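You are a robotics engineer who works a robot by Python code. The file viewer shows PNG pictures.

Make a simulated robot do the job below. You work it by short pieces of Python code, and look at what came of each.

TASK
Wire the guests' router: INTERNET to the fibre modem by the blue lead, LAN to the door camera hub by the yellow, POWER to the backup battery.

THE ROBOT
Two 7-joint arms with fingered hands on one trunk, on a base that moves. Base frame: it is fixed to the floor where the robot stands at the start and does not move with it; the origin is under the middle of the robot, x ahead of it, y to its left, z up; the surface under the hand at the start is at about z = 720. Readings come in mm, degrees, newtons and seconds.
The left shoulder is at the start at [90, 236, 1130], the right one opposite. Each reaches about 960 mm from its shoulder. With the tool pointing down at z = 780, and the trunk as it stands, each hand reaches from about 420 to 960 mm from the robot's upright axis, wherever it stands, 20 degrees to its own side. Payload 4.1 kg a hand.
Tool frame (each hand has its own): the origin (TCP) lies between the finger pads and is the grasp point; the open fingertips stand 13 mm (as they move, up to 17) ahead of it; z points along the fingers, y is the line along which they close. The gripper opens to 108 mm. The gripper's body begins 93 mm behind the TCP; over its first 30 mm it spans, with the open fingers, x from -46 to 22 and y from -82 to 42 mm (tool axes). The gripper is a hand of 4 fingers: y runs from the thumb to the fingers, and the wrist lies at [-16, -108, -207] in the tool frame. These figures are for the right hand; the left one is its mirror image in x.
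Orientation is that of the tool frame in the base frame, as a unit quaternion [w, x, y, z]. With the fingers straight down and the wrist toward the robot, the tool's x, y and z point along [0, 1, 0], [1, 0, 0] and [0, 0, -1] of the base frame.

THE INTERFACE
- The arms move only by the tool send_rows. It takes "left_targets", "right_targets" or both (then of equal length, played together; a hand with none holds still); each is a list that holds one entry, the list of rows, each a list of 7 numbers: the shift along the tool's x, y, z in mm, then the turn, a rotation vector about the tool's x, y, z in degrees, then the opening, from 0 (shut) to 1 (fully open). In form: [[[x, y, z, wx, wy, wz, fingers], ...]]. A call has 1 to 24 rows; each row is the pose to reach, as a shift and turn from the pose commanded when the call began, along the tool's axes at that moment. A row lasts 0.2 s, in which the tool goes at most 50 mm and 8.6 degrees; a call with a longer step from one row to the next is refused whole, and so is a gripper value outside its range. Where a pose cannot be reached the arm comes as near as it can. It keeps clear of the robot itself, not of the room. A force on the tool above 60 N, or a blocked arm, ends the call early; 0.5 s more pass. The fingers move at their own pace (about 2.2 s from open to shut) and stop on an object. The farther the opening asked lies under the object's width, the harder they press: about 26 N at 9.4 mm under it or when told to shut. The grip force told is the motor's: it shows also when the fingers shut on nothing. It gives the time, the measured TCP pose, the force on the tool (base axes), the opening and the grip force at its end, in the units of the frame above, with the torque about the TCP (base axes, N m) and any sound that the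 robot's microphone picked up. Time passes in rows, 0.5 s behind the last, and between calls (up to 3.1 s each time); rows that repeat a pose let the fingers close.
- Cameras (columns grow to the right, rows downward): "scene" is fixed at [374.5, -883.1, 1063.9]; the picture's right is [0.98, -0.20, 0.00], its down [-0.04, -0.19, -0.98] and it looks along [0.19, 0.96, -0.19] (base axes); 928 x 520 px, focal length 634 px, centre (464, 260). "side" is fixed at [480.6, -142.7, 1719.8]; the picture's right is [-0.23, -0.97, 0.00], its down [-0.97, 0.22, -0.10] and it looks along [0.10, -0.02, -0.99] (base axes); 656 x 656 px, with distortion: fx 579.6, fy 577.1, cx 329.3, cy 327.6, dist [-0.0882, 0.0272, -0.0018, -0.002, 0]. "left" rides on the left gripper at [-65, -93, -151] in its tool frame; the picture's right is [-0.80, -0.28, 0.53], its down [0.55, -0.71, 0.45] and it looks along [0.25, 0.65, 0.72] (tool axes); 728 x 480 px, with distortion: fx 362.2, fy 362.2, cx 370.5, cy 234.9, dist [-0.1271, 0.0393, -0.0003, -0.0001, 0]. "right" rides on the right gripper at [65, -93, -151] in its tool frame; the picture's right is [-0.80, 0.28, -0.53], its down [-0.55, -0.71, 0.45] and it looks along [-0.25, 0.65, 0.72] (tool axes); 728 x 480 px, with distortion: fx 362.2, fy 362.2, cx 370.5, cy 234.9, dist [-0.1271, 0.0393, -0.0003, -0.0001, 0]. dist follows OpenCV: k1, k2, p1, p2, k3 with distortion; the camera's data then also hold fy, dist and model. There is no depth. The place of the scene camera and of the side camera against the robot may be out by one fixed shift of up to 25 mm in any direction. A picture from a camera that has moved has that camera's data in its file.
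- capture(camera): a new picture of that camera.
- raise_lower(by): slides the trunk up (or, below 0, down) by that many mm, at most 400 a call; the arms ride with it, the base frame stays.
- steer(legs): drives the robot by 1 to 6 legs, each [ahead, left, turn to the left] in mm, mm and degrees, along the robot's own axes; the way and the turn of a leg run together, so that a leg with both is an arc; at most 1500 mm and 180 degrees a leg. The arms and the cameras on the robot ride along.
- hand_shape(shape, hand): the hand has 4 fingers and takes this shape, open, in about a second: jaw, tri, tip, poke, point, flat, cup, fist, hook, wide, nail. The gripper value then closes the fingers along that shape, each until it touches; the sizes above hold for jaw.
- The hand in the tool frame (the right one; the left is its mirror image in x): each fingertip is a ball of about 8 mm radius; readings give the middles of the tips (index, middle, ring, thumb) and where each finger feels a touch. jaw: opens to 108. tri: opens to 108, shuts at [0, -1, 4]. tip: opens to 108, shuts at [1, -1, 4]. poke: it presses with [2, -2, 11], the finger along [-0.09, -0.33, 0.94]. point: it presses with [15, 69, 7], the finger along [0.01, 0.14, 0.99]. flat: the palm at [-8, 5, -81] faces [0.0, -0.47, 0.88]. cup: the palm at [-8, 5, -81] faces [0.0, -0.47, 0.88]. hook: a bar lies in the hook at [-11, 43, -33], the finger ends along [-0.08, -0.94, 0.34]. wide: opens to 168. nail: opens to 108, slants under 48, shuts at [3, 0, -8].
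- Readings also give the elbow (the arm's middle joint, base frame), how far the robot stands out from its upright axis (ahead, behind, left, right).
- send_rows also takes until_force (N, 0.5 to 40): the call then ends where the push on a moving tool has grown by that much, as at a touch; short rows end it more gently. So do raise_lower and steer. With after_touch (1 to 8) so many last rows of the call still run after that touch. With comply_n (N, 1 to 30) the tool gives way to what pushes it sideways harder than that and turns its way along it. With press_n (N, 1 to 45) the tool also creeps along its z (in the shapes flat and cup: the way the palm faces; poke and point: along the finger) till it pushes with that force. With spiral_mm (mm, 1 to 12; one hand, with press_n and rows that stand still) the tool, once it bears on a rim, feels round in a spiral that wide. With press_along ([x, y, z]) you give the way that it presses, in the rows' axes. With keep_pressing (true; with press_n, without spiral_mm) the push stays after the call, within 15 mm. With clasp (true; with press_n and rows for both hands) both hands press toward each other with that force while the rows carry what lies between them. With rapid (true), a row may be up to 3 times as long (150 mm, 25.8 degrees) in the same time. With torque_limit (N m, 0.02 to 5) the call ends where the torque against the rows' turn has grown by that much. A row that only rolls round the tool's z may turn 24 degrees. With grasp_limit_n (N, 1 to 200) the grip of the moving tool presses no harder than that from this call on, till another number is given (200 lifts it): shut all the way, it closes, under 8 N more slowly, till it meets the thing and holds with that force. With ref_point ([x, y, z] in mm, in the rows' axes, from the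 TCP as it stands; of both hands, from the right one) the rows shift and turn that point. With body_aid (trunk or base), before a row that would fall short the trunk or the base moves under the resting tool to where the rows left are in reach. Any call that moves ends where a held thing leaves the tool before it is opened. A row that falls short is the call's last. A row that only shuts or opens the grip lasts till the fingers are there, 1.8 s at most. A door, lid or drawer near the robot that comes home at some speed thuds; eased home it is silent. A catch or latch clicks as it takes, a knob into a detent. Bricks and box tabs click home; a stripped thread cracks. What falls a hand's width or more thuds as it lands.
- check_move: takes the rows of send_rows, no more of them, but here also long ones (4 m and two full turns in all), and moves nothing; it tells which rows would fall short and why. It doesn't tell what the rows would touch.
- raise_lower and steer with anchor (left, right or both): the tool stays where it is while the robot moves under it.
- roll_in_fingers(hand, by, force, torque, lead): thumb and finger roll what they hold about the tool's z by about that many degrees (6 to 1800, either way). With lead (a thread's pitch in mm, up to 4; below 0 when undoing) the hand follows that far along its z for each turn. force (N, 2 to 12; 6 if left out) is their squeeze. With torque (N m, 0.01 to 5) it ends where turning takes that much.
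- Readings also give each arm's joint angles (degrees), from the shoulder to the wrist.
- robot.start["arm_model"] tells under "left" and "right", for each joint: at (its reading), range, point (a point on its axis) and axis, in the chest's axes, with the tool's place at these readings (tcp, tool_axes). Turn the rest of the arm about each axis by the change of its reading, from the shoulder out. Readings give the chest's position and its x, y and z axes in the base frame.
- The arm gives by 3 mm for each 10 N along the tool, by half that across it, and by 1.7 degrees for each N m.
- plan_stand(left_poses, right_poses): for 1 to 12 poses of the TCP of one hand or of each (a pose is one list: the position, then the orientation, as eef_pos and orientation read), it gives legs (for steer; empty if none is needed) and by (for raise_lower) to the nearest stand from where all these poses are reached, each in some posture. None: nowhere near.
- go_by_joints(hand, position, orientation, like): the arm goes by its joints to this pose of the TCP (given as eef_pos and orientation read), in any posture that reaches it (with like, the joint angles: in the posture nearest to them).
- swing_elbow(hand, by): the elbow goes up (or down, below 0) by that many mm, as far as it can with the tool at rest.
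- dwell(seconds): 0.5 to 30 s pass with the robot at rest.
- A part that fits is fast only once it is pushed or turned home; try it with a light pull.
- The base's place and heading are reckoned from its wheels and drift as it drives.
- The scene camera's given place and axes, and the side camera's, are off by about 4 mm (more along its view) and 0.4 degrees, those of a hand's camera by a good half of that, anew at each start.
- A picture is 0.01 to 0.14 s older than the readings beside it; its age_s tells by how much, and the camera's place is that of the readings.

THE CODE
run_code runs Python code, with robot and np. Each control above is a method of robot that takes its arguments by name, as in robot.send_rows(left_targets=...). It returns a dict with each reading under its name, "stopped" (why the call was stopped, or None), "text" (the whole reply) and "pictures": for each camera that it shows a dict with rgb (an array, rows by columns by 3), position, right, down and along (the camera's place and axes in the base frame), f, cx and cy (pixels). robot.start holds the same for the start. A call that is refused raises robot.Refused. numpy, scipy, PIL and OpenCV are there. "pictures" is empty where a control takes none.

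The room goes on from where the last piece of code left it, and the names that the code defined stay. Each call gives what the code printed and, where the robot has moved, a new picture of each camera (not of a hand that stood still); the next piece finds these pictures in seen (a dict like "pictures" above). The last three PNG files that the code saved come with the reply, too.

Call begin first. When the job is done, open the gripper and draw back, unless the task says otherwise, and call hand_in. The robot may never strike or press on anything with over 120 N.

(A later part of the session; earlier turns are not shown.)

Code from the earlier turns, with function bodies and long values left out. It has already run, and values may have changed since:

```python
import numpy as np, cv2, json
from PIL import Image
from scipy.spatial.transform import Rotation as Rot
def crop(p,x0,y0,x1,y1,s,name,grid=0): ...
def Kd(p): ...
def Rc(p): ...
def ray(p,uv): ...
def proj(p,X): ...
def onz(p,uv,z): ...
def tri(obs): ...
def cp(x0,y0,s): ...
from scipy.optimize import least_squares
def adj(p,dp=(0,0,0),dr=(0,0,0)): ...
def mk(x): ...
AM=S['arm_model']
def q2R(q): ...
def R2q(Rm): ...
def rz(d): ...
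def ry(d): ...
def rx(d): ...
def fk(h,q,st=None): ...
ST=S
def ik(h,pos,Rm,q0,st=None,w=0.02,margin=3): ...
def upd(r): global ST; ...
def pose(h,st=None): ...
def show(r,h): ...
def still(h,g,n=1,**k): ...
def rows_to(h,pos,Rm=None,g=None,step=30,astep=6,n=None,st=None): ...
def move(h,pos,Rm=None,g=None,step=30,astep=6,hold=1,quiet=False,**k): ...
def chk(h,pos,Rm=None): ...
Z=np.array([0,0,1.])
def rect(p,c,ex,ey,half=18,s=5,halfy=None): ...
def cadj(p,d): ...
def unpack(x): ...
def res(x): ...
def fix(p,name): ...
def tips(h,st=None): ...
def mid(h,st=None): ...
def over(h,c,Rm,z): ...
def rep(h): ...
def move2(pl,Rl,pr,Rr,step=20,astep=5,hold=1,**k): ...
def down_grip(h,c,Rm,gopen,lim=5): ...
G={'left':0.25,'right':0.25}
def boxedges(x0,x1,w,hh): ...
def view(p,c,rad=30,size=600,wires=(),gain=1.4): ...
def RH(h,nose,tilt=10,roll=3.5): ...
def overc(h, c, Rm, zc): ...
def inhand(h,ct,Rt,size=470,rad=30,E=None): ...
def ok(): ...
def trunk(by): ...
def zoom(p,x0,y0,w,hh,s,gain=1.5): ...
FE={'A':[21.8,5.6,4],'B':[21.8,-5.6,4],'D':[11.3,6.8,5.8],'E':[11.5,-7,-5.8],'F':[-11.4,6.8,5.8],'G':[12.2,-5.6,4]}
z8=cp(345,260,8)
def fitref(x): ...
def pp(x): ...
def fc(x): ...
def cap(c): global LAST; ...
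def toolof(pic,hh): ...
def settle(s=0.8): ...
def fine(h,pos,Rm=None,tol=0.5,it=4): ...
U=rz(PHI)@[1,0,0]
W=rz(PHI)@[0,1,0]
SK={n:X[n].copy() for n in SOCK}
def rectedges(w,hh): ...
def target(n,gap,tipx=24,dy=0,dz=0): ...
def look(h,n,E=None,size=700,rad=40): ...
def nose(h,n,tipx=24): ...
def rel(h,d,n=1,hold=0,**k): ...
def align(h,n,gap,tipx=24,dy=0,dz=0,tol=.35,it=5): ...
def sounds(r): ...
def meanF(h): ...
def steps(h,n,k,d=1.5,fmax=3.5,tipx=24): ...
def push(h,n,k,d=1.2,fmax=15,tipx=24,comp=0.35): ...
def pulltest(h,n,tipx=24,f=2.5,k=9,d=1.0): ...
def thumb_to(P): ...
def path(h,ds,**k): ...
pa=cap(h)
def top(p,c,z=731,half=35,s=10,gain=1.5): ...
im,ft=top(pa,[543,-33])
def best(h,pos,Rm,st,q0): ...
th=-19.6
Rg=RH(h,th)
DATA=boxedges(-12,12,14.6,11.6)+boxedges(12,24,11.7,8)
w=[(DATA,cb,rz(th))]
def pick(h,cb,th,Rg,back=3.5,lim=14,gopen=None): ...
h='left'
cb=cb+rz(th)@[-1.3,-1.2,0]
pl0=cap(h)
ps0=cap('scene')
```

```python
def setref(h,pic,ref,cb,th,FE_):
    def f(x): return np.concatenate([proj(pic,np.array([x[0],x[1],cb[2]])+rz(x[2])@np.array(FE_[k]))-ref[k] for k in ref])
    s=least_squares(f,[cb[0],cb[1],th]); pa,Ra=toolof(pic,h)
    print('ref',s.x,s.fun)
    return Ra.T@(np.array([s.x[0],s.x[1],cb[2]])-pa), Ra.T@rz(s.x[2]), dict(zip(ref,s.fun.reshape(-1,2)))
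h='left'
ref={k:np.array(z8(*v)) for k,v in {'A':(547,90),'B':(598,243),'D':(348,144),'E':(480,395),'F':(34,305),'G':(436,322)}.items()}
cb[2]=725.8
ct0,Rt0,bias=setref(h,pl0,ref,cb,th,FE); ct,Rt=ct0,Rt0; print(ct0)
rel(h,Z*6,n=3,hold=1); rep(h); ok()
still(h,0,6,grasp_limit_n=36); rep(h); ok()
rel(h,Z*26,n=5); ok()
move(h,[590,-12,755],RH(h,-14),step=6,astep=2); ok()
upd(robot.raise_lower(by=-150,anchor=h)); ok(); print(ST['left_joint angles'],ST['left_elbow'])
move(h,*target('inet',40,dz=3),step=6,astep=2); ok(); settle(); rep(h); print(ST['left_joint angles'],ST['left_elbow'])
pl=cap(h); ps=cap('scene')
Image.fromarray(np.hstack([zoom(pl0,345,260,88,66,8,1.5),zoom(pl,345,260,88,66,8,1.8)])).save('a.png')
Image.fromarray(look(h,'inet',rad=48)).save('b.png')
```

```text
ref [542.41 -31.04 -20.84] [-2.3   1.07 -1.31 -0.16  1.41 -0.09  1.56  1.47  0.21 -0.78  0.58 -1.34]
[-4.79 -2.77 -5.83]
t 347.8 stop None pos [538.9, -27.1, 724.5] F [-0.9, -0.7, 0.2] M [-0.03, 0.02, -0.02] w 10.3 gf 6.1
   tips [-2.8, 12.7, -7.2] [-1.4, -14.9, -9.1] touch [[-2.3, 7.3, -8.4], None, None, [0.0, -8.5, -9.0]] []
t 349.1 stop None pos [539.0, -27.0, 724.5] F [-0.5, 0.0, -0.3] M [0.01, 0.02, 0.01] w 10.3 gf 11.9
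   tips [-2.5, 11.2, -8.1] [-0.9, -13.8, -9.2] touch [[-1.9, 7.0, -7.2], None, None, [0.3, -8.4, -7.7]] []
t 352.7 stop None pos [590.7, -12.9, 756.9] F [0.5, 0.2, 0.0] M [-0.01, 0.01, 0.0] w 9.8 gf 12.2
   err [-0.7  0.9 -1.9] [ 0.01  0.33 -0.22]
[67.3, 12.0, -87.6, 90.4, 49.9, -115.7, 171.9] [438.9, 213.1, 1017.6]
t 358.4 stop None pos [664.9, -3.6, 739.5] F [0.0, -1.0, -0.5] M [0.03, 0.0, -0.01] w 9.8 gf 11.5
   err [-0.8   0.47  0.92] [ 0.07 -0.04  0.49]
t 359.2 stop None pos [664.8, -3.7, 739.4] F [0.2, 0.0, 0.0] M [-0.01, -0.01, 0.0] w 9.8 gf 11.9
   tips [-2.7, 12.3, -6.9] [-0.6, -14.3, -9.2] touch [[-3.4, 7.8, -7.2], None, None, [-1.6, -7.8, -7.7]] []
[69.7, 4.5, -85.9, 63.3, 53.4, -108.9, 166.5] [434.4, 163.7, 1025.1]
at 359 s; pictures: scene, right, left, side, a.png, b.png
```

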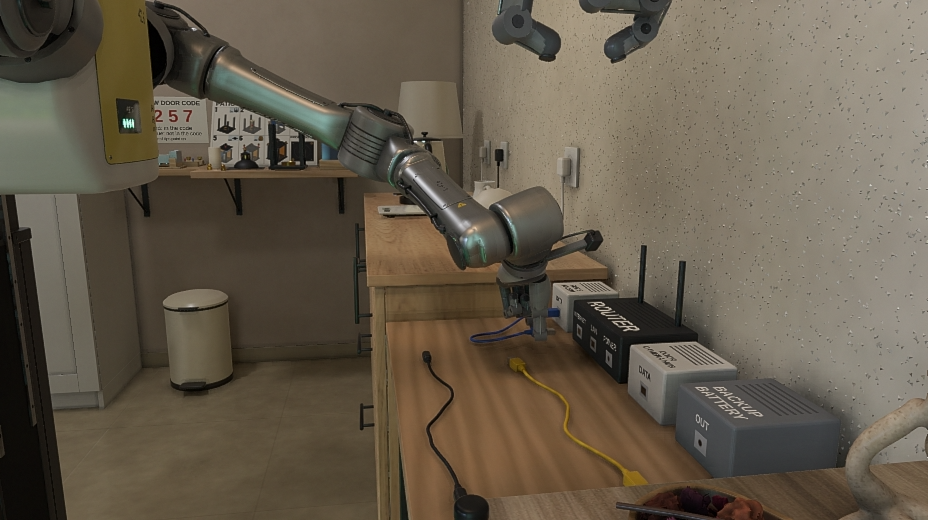

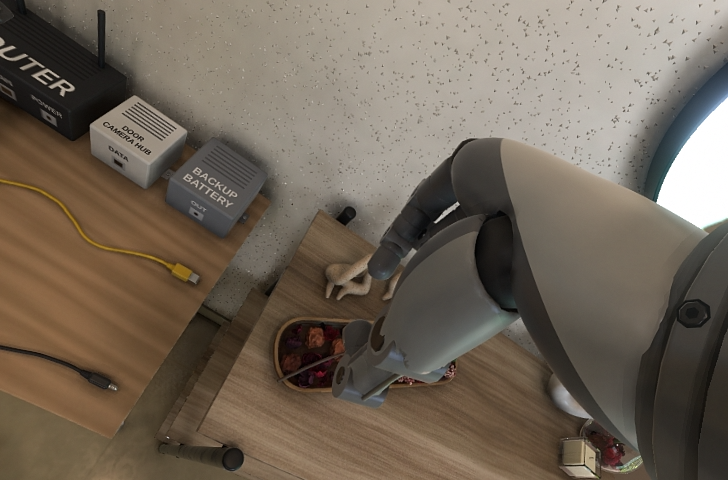

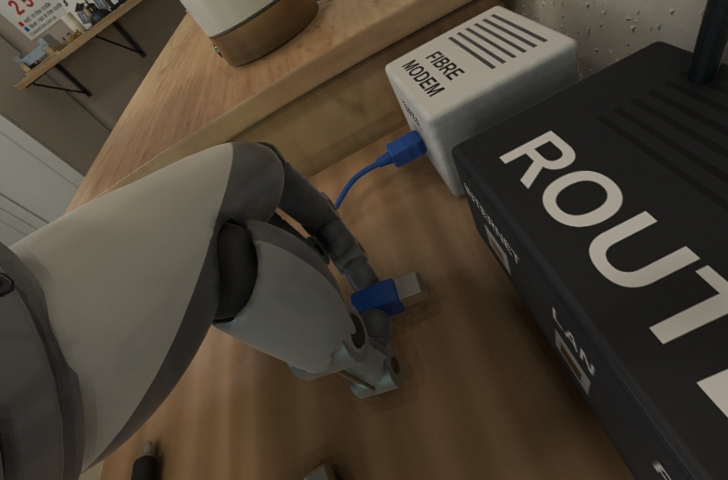

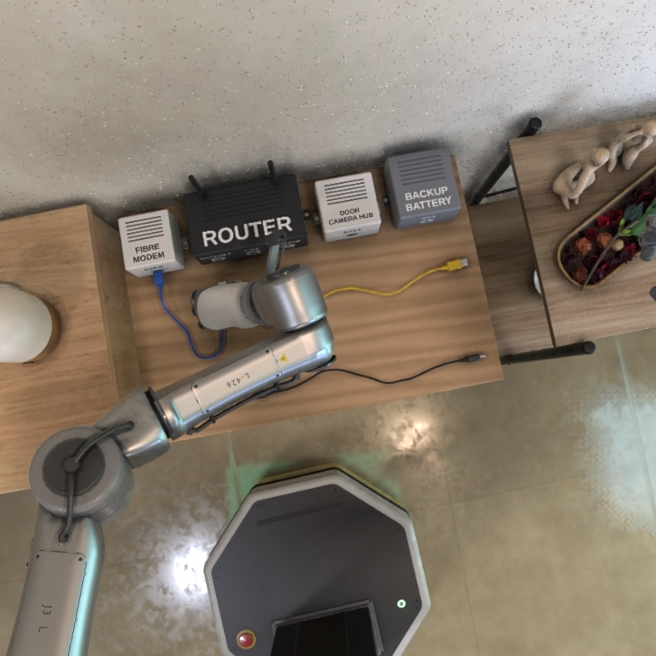

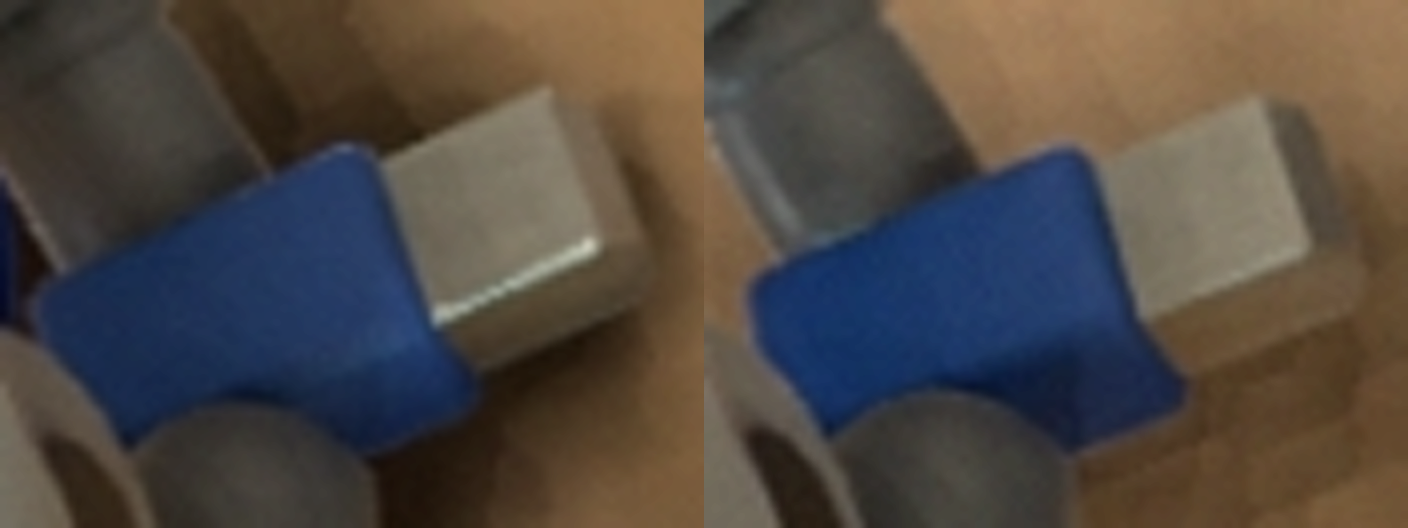

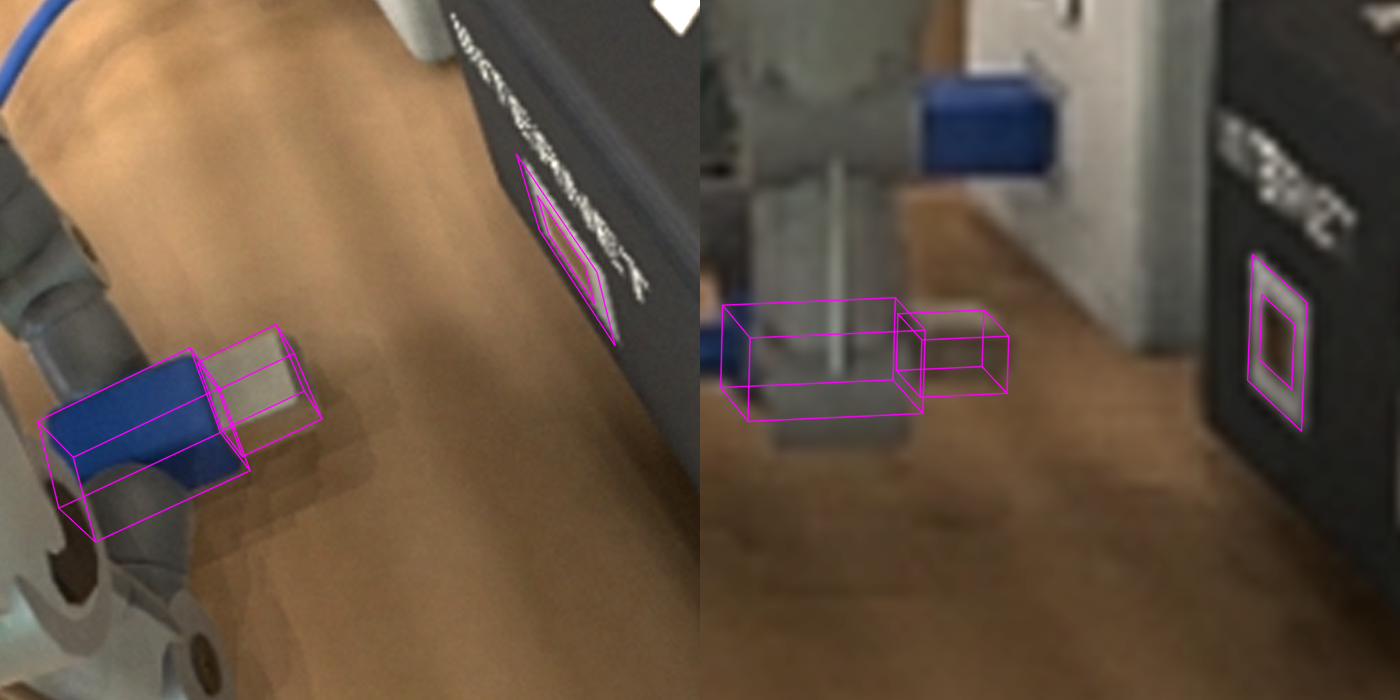

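```python
def fitcur(h,pic,cur,extra,FE_):
    p1,R1=toolof(pic,h)
    def pp(x): return p1+R1@(ct0+Rt0@x[:3]), R1@Rt0@Rot.from_rotvec(np.radians(x[3:])).as_matrix()
    def fc(x):
        t,Rm=pp(x); r=[(proj(pic,t+Rm@np.array(FE_[k]))-cur[k]-bias[k])/.35 for k in cur]
        r+=[(proj(p_,t+Rm@np.array(X_))-uv)/np.array(sg) for p_,X_,uv,sg in extra]
        return np.r_[np.concatenate(r),x[:3]/1.2,x[3:]/np.array([2.5,5,4])]
    s=least_squares(fc,np.zeros(6)); t,Rm=pp(s.x); print('fit',s.x,s.fun)
    return R1.T@(t-p1),R1.T@Rm
def lookmap(h,n,a_,b_,rad,size=700):
    p1,R1=toolof(a_,h); m=(p1+R1@ct+SK[n])/2
    return view(a_,m,size=size,rad=rad)[1],view(b_,m,size=size,rad=rad)[1]
h='left'
fa,fb=lookmap(h,'inet',pl,ps,48)
cur={k:np.array(z8(*v)) for k,v in {'A':(556,97),'B':(608,252),'D':(360,147),'E':(482,395),'F':(47,290),'G':(440,325)}.items()}
ct,Rt=fitcur(h,pl,cur,[(ps,[18,0,0],fb(258,344),[1.5,.4])],FE); print(ct,nose(h,'inet'))
move(h,*target('inet',4.5,dz=-.4,dy=-.3),step=3,astep=1,hold=1); ok(); settle(); print(nose(h,'inet'))
Image.fromarray(look(h,'inet',rad=35)).save('a.png')
```

```text
fit [ 0.49  0.15 -0.02  0.44 -0.73 -2.83] [ 1.58 -1.06 -1.36  0.21 -0.11 -1.56  0.88  0.91 -1.27  0.67  0.02  0.44 -0.07  1.97  0.41  0.13 -0.02  0.18 -0.15 -0.71]
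[-5.27 -2.64 -5.71] (array([-38.85,  -1.8 ,   2.24]), array([ 0.39, -0.69, -3.32]))
t 362.2 stop None pos [698.7, -6.0, 737.6] F [0.3, -0.7, -0.2] M [0.0, -0.04, -0.04] w 9.9 gf 11.4
   err [ 0.13  0.7  -0.52] [-0.04  0.14 -0.36]
(array([-4.61, -0.63,  0.19]), array([ 0.04, -0.14,  0.36]))
at 363 s; pictures: scene, left, side, a.png
```

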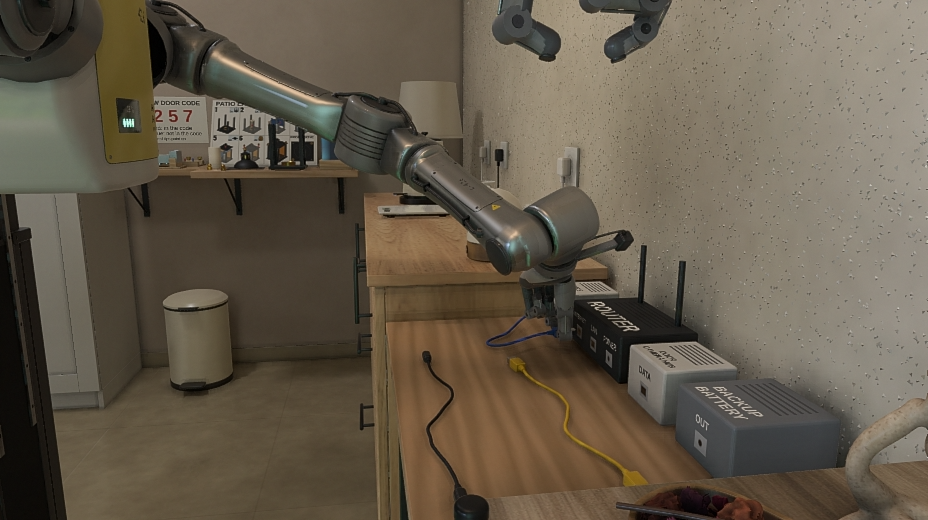

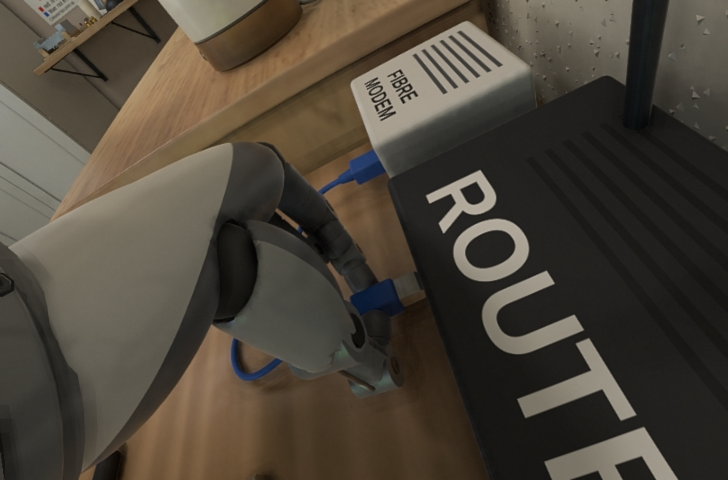

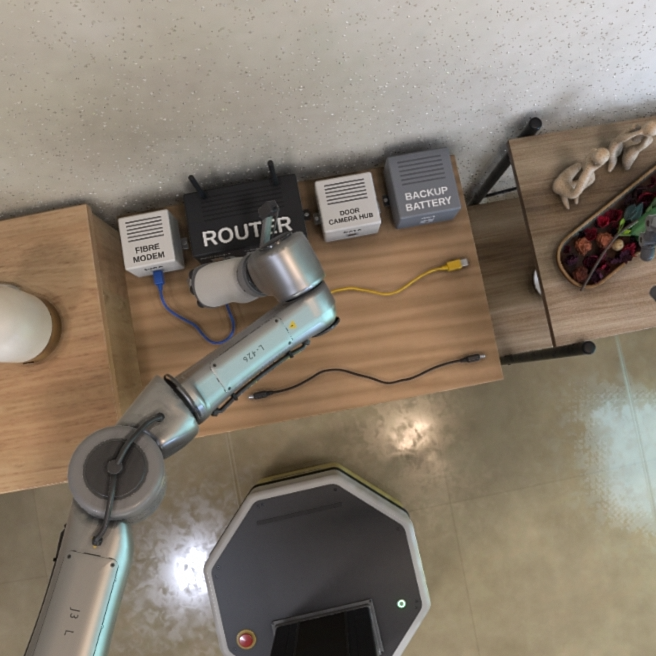

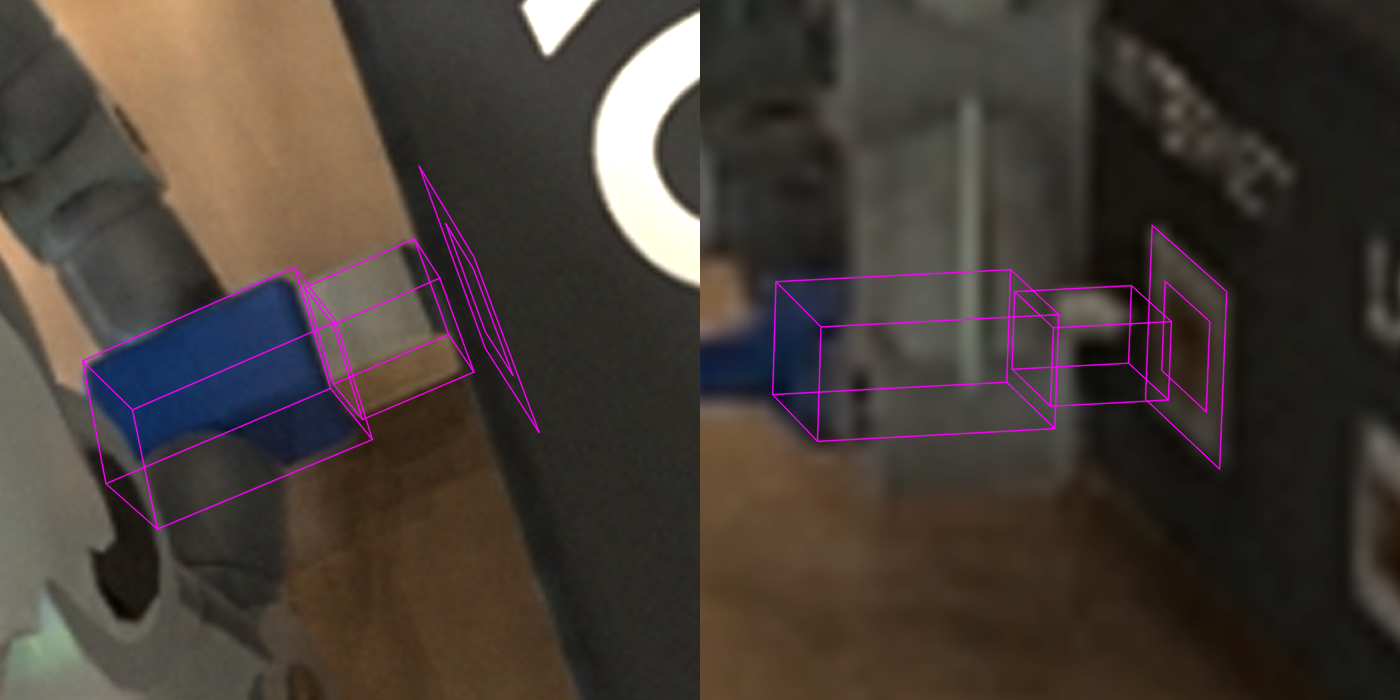

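```python
rel('left',U*2.5,n=2); settle(1)
push('left','inet',8,d=1.4,fmax=4)
Image.fromarray(look('left','inet',rad=35)).save('a.png')
```

```text
[-0.31 -0.65 -1.31] [ 0.04 -0.14  0.36] F [-0.05  0.18  0.34] w 10.1 gf 11.6 None []
[ 0.98  0.01 -1.06] [-0.08 -0.03  0.35] F [-0.99 -0.03 -0.29] w 10.1 gf 11.2 None []
[ 1.3   0.09 -1.12] [-0.09  0.08  0.47] F [-4.44 -0.22 -0.21] w 9.2 gf 26.3 None []
at 370 s; pictures: scene, left, side, a.png
```

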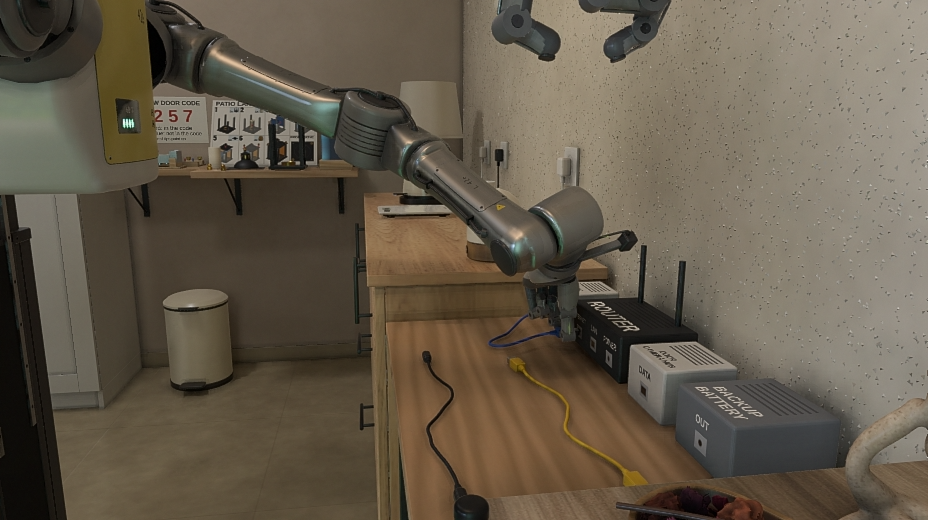

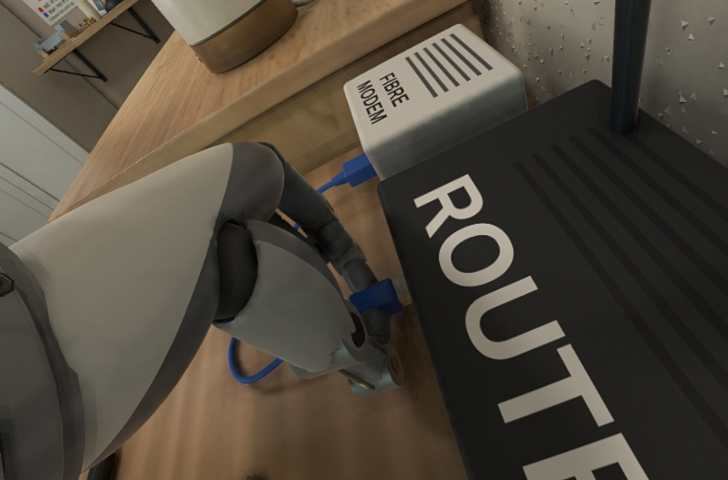

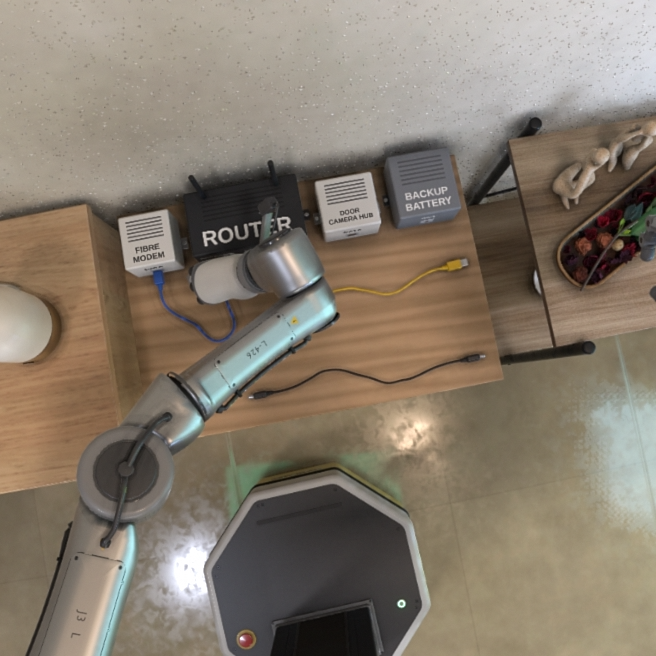

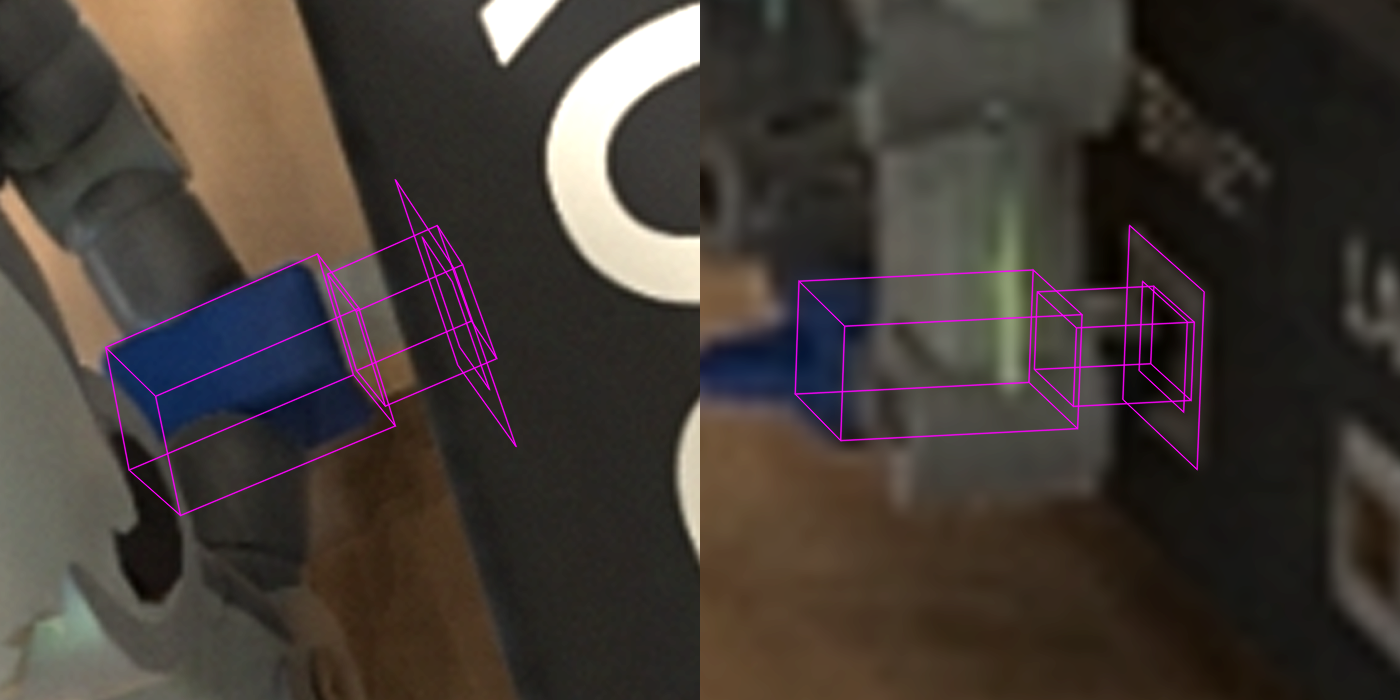

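```python
h='left'
rel(h,-U*3.2,n=2); settle(.6); print(nose(h,'inet')[0],meanF(h))
rel(h,-W*1.1,n=1); settle(.6); print(nose(h,'inet')[0],meanF(h))
push(h,'inet',6,d=1.3,fmax=3.8)
```

```text
[-1.99 -0.55 -1.06] [ 0.02 -0.19 -0.48]
[-0.78 -0.9  -0.66] [ 0.11 -0.05 -0.07]
[-0.87 -1.21  0.34] [-0.09 -0.04  0.47] F [-0.06 -0.03  0.05] w 10.5 gf 11.9 None []
[-0.97 -1.02  0.13] [ 0.03 -0.03  0.48] F [-0.27  0.15  0.09] w 10.5 gf 11.5 None []
[ 2.01 -0.5  -1.27] [ 0.03 -0.03  0.48] F [-1.82 -0.3   0.12] w 10.5 gf 11.6 None []
[ 2.11 -0.49 -1.27] [ 0.03 -0.03  0.48] F [-1.83 -0.3   0.03] w 10.5 gf 11.9 None []
[ 4.18 -2.66  0.49] [-0.07 -0.15  0.35] F [-3.02 -0.65  0.02] w 9.4 gf 25.8 None []
[ 5.41 -0.77 -0.57] [ 0.04 -0.02  0.25] F [-2.83 -1.62  0.01] w 9.3 gf 25.5 None []
at 384 s; pictures: scene, left, side
```

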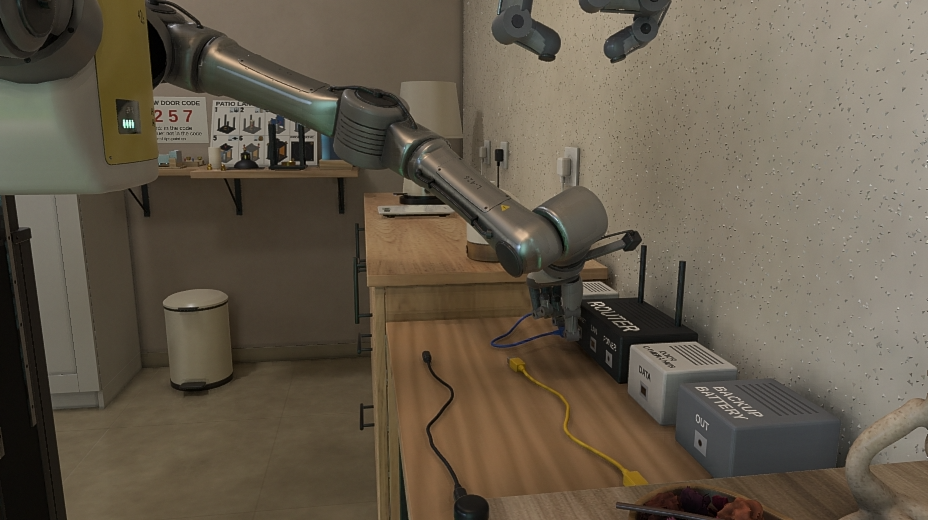

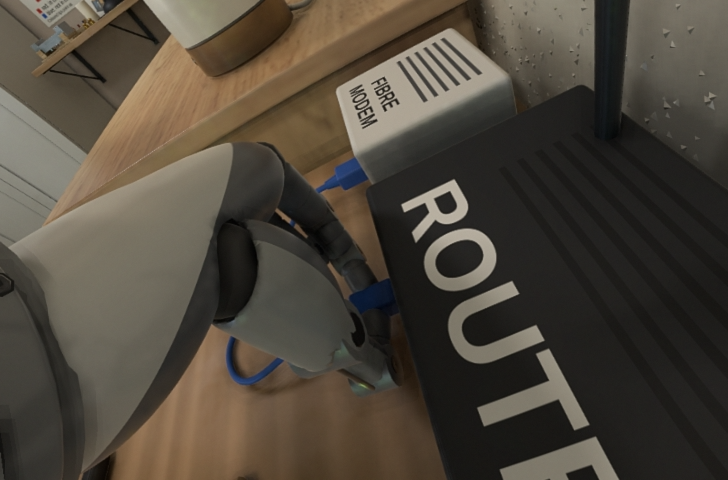

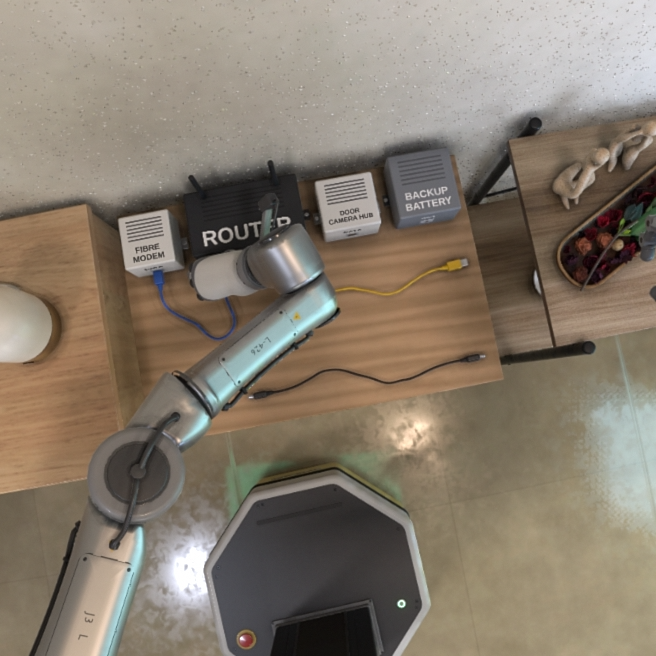

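```python
h='left'
push(h,'inet',14,d=1.3,fmax=19)
Image.fromarray(look('left','inet',rad=35)).save('a.png')
```

```text
[ 6.91 -0.68 -1.3 ] [-0.08 -0.15  0.46] F [-4.66  0.17  0.67] w 9.4 gf 26.2 None []
[ 6.63 -1.3  -0.1 ] [-0.08 -0.15  0.46] F [-5.97  0.02  0.68] w 9.4 gf 26.6 None []
[ 8.29 -2.33 -0.57] [ 0.03 -0.03  0.48] F [-7.87  0.31  0.29] w 9.5 gf 26.1 None []
[10.07 -1.92 -0.67] [ 0.04 -0.03  0.36] F [-10.32   0.77   0.29] w 10.4 gf 25.9 None []
[11.03 -3.06 -1.26] [-0.1  -0.04  0.58] F [-9.32  1.77  0.67] w 10.1 gf 26.2 None []
[12.46 -1.72 -1.27] [ 0.04 -0.03  0.36] F [-8.85 -0.52  0.53] w 10.1 gf 25.7 None ['heard: snap']
at 395 s; pictures: scene, left, side, a.png
```

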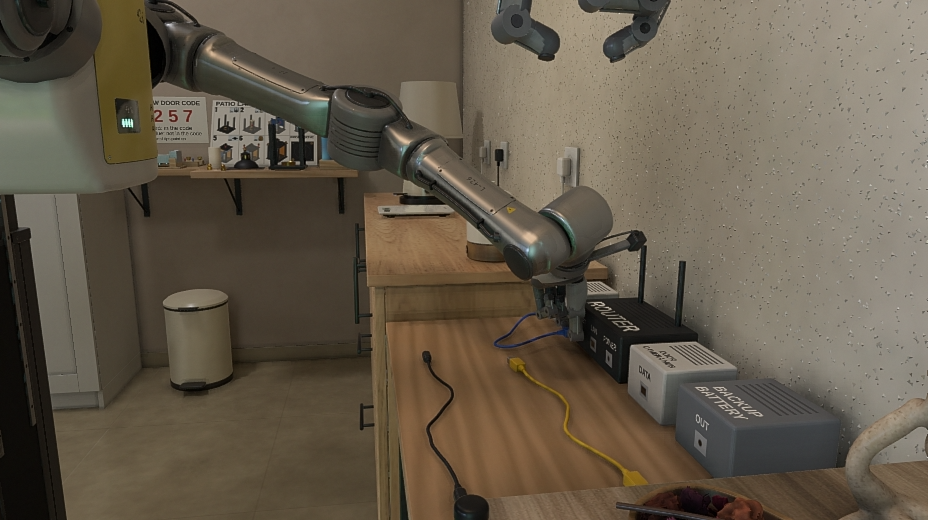

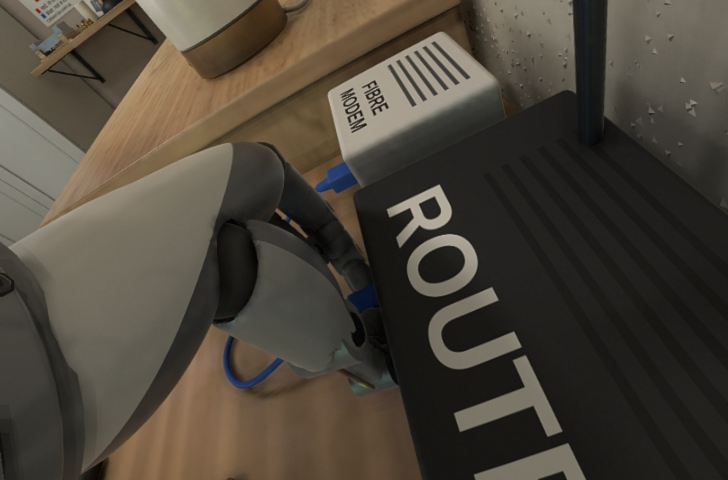

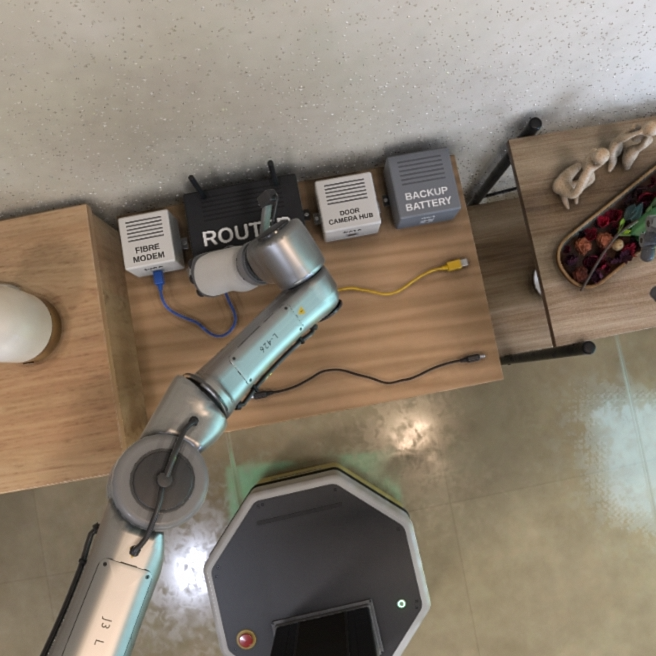

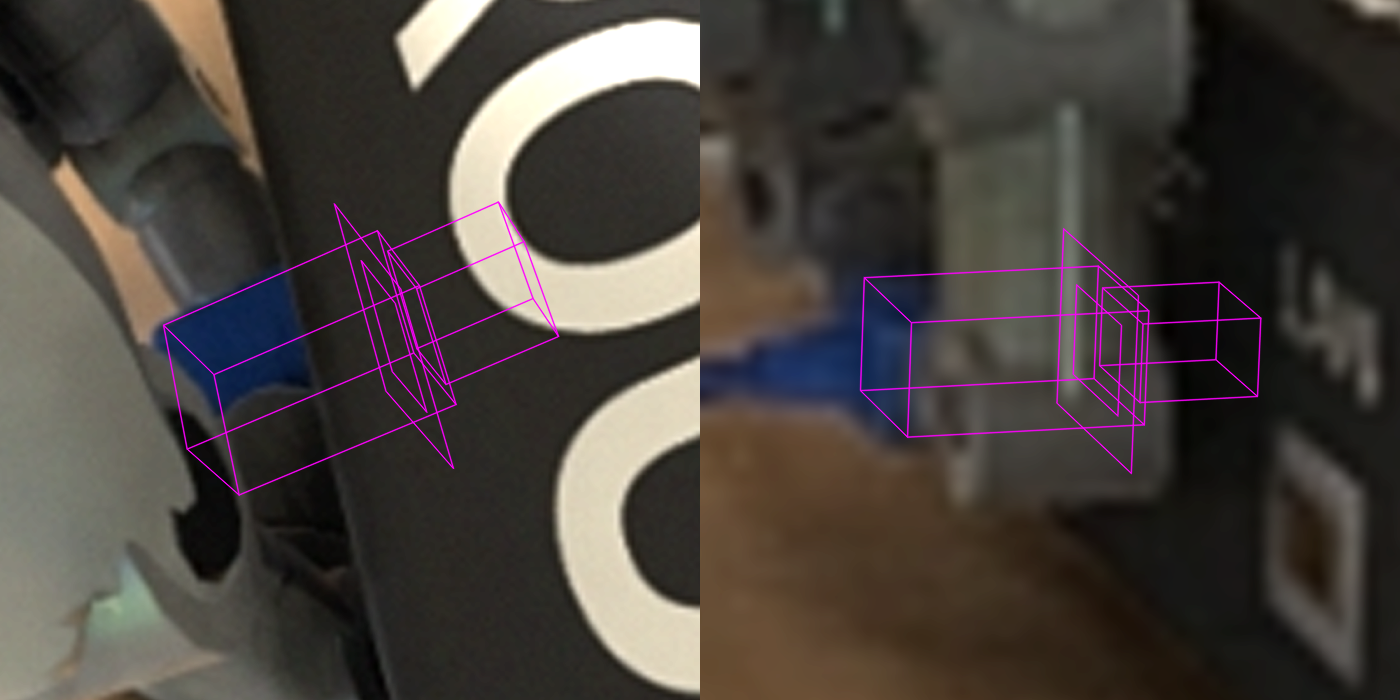

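```python
def release(h,go=.26):
    F=meanF(h); rel(h,U*(0.6+max(0,F[0])*.28),n=2); settle(); print('unloaded',meanF(h),sounds(ST))
    G[h]=go; r=still(h,go,5); rep(h)
    rel(h,-U*6+Z*25,n=5); rep(h); ok()
    rel(h,-U*25+Z*35,n=4); ok()
h='left'
held=pulltest(h,'inet',f=2.0,d=.8,k=10); print(held)
if held:
    release(h)
    move(h,[620,20,840],RH(h,-50),step=15); ok()
    move(h,[600,110,900],RH(h,-92),step=15); ok(); settle()
```

```text
[12.46 -1.72 -1.27] F [-8.82 -0.46  0.32] gf 26.0 None []
[11.56 -1.76 -1.17] F [-3.73 -1.9   0.05] gf 25.8 None []
[11.39 -2.05 -0.77] F [-1.52 -0.02  0.27] gf 11.6 None []
[11.48 -1.74 -1.07] F [ 5.57 -0.09 -0.69] gf 25.7 None []
True
unloaded [-3.49  0.    0.05] []
t 407.4 stop None pos [716.4, -6.0, 737.4] F [-0.7, -0.2, -0.9] M [0.0, 0.0, 0.02] w 29.0 gf 0.1
   tips [-1.2, 21.2, -8.2] [-0.2, -22.2, -9.4] touch None []
t 409.4 stop None pos [710.0, -6.1, 762.2] F [0.8, -0.3, -0.4] M [-0.01, 0.01, 0.02] w 29.0 gf 0.1
   tips [-1.2, 21.2, -8.2] [-0.2, -22.2, -9.4] touch None []
t 413.5 stop None pos [620.3, 19.5, 838.9] F [0.1, -0.1, 0.9] M [-0.01, 0.0, 0.0] w 29.0 gf 0.1
   err [-0.3  0.5  1.1] [ 0.34 -0.26  0.14]
t 415.7 stop None pos [601.3, 109.4, 900.2] F [-0.2, -0.2, 0.6] M [-0.02, -0.03, -0.02] w 29.0 gf 0.1
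   err [-1.3  0.6 -0.2] [-0.07  0.17 -0.04]
at 417 s; pictures: scene, left, side
```

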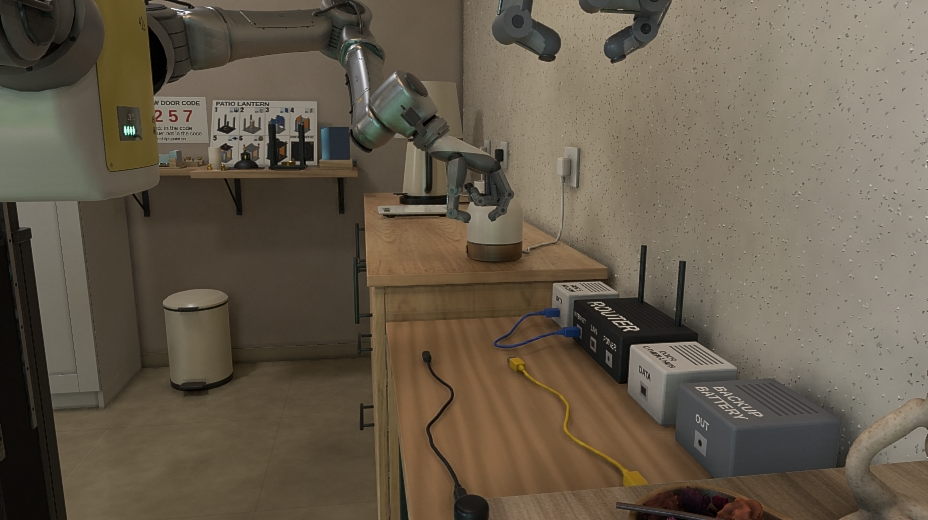

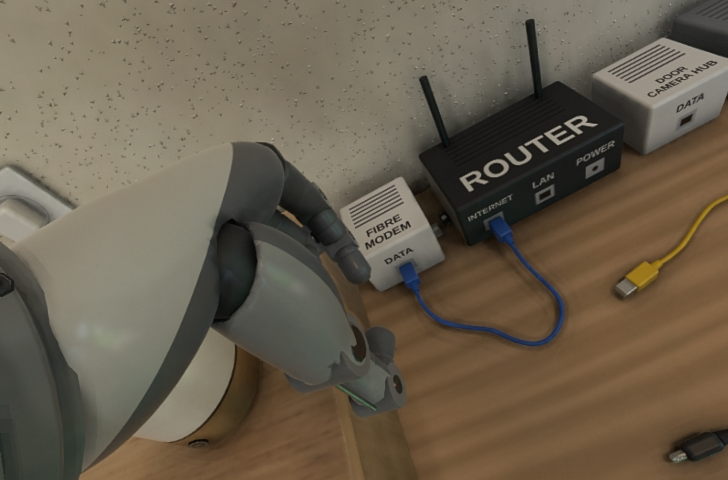

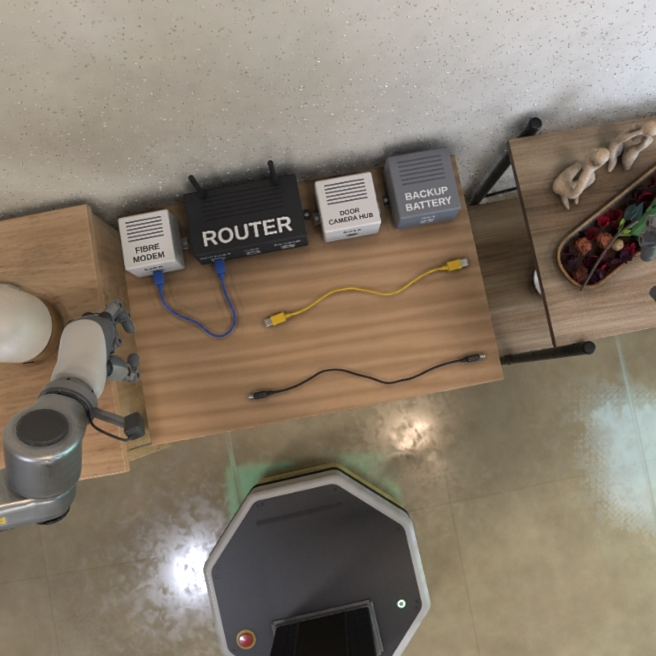

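```python
print(ST['chest position'])
move('left',[560,200,1000],RH('left',-92,0,0),step=25); ok()
move('left',[520,290,1080],RH('left',-92,0,0),step=25); ok()
h='right'; G[h]=.26
print(ST['right_joint angles'],ST['right_elbow'])
Rg=RH(h,100)
print(chk(h,[600,-110,800],Rg))
move(h,[580,-300,950],RH(h,95),step=25); ok()
move(h,[612,-105,785],Rg,step=20); ok(); settle()
print(ST['right_joint angles'],ST['right_elbow'])
pa=cap(h); im,ft=top(pa,[612,-78]); Image.fromarray(im).save('a.png')
```

```text
[5.0, -1.9, 1157.0]
t 418.4 stop None pos [558.7, 199.7, 998.4] F [0.1, 0.2, -0.2] M [0.03, -0.01, -0.02] w 29.0 gf 0.1
   err [1.3 0.3 1.6] [-0.08  0.08  0.11]
t 420.2 stop None pos [521.4, 290.4, 1083.2] F [-0.1, -0.5, 0.2] M [-0.03, 0.01, -0.01] w 29.0 gf 0.1
   err [-1.4 -0.4 -3.2] [ 0.16 -0.33 -0.22]
[-6.6, 95.4, 22.3, 121.5, 81.7, -69.9, 36.4] [89.7, -617.9, 1204.0]
every row is in reach
right fingertips at the last pose, as now bent (base frame): [[618.0, -106.0, 810.0], [593.0, -128.0, 849.0], [593.0, -147.0, 855.0], [575.0, -115.0, 808.0]]
t 423.2 stop None pos [576.9, -298.0, 951.4] F [-0.1, 0.1, -0.4] M [0.04, 0.0, 0.0] w 27.2 gf 0.1
   err [ 3.1 -2.  -1.4] [ 0.08  0.05 -0.14]
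t 427.0 stop None pos [612.7, -106.4, 784.4] F [-1.2, -0.4, -0.3] M [0.04, 0.01, 0.02] w 27.2 gf 0.1
   err [-0.7  1.4  0.6] [-0.04 -0.1   0.03]
[33.1, 39.8, -51.8, 115.8, 21.3, -69.0, 62.8] [296.3, -443.5, 920.2]
at 428 s; pictures: scene, right, left, side, a.png
```

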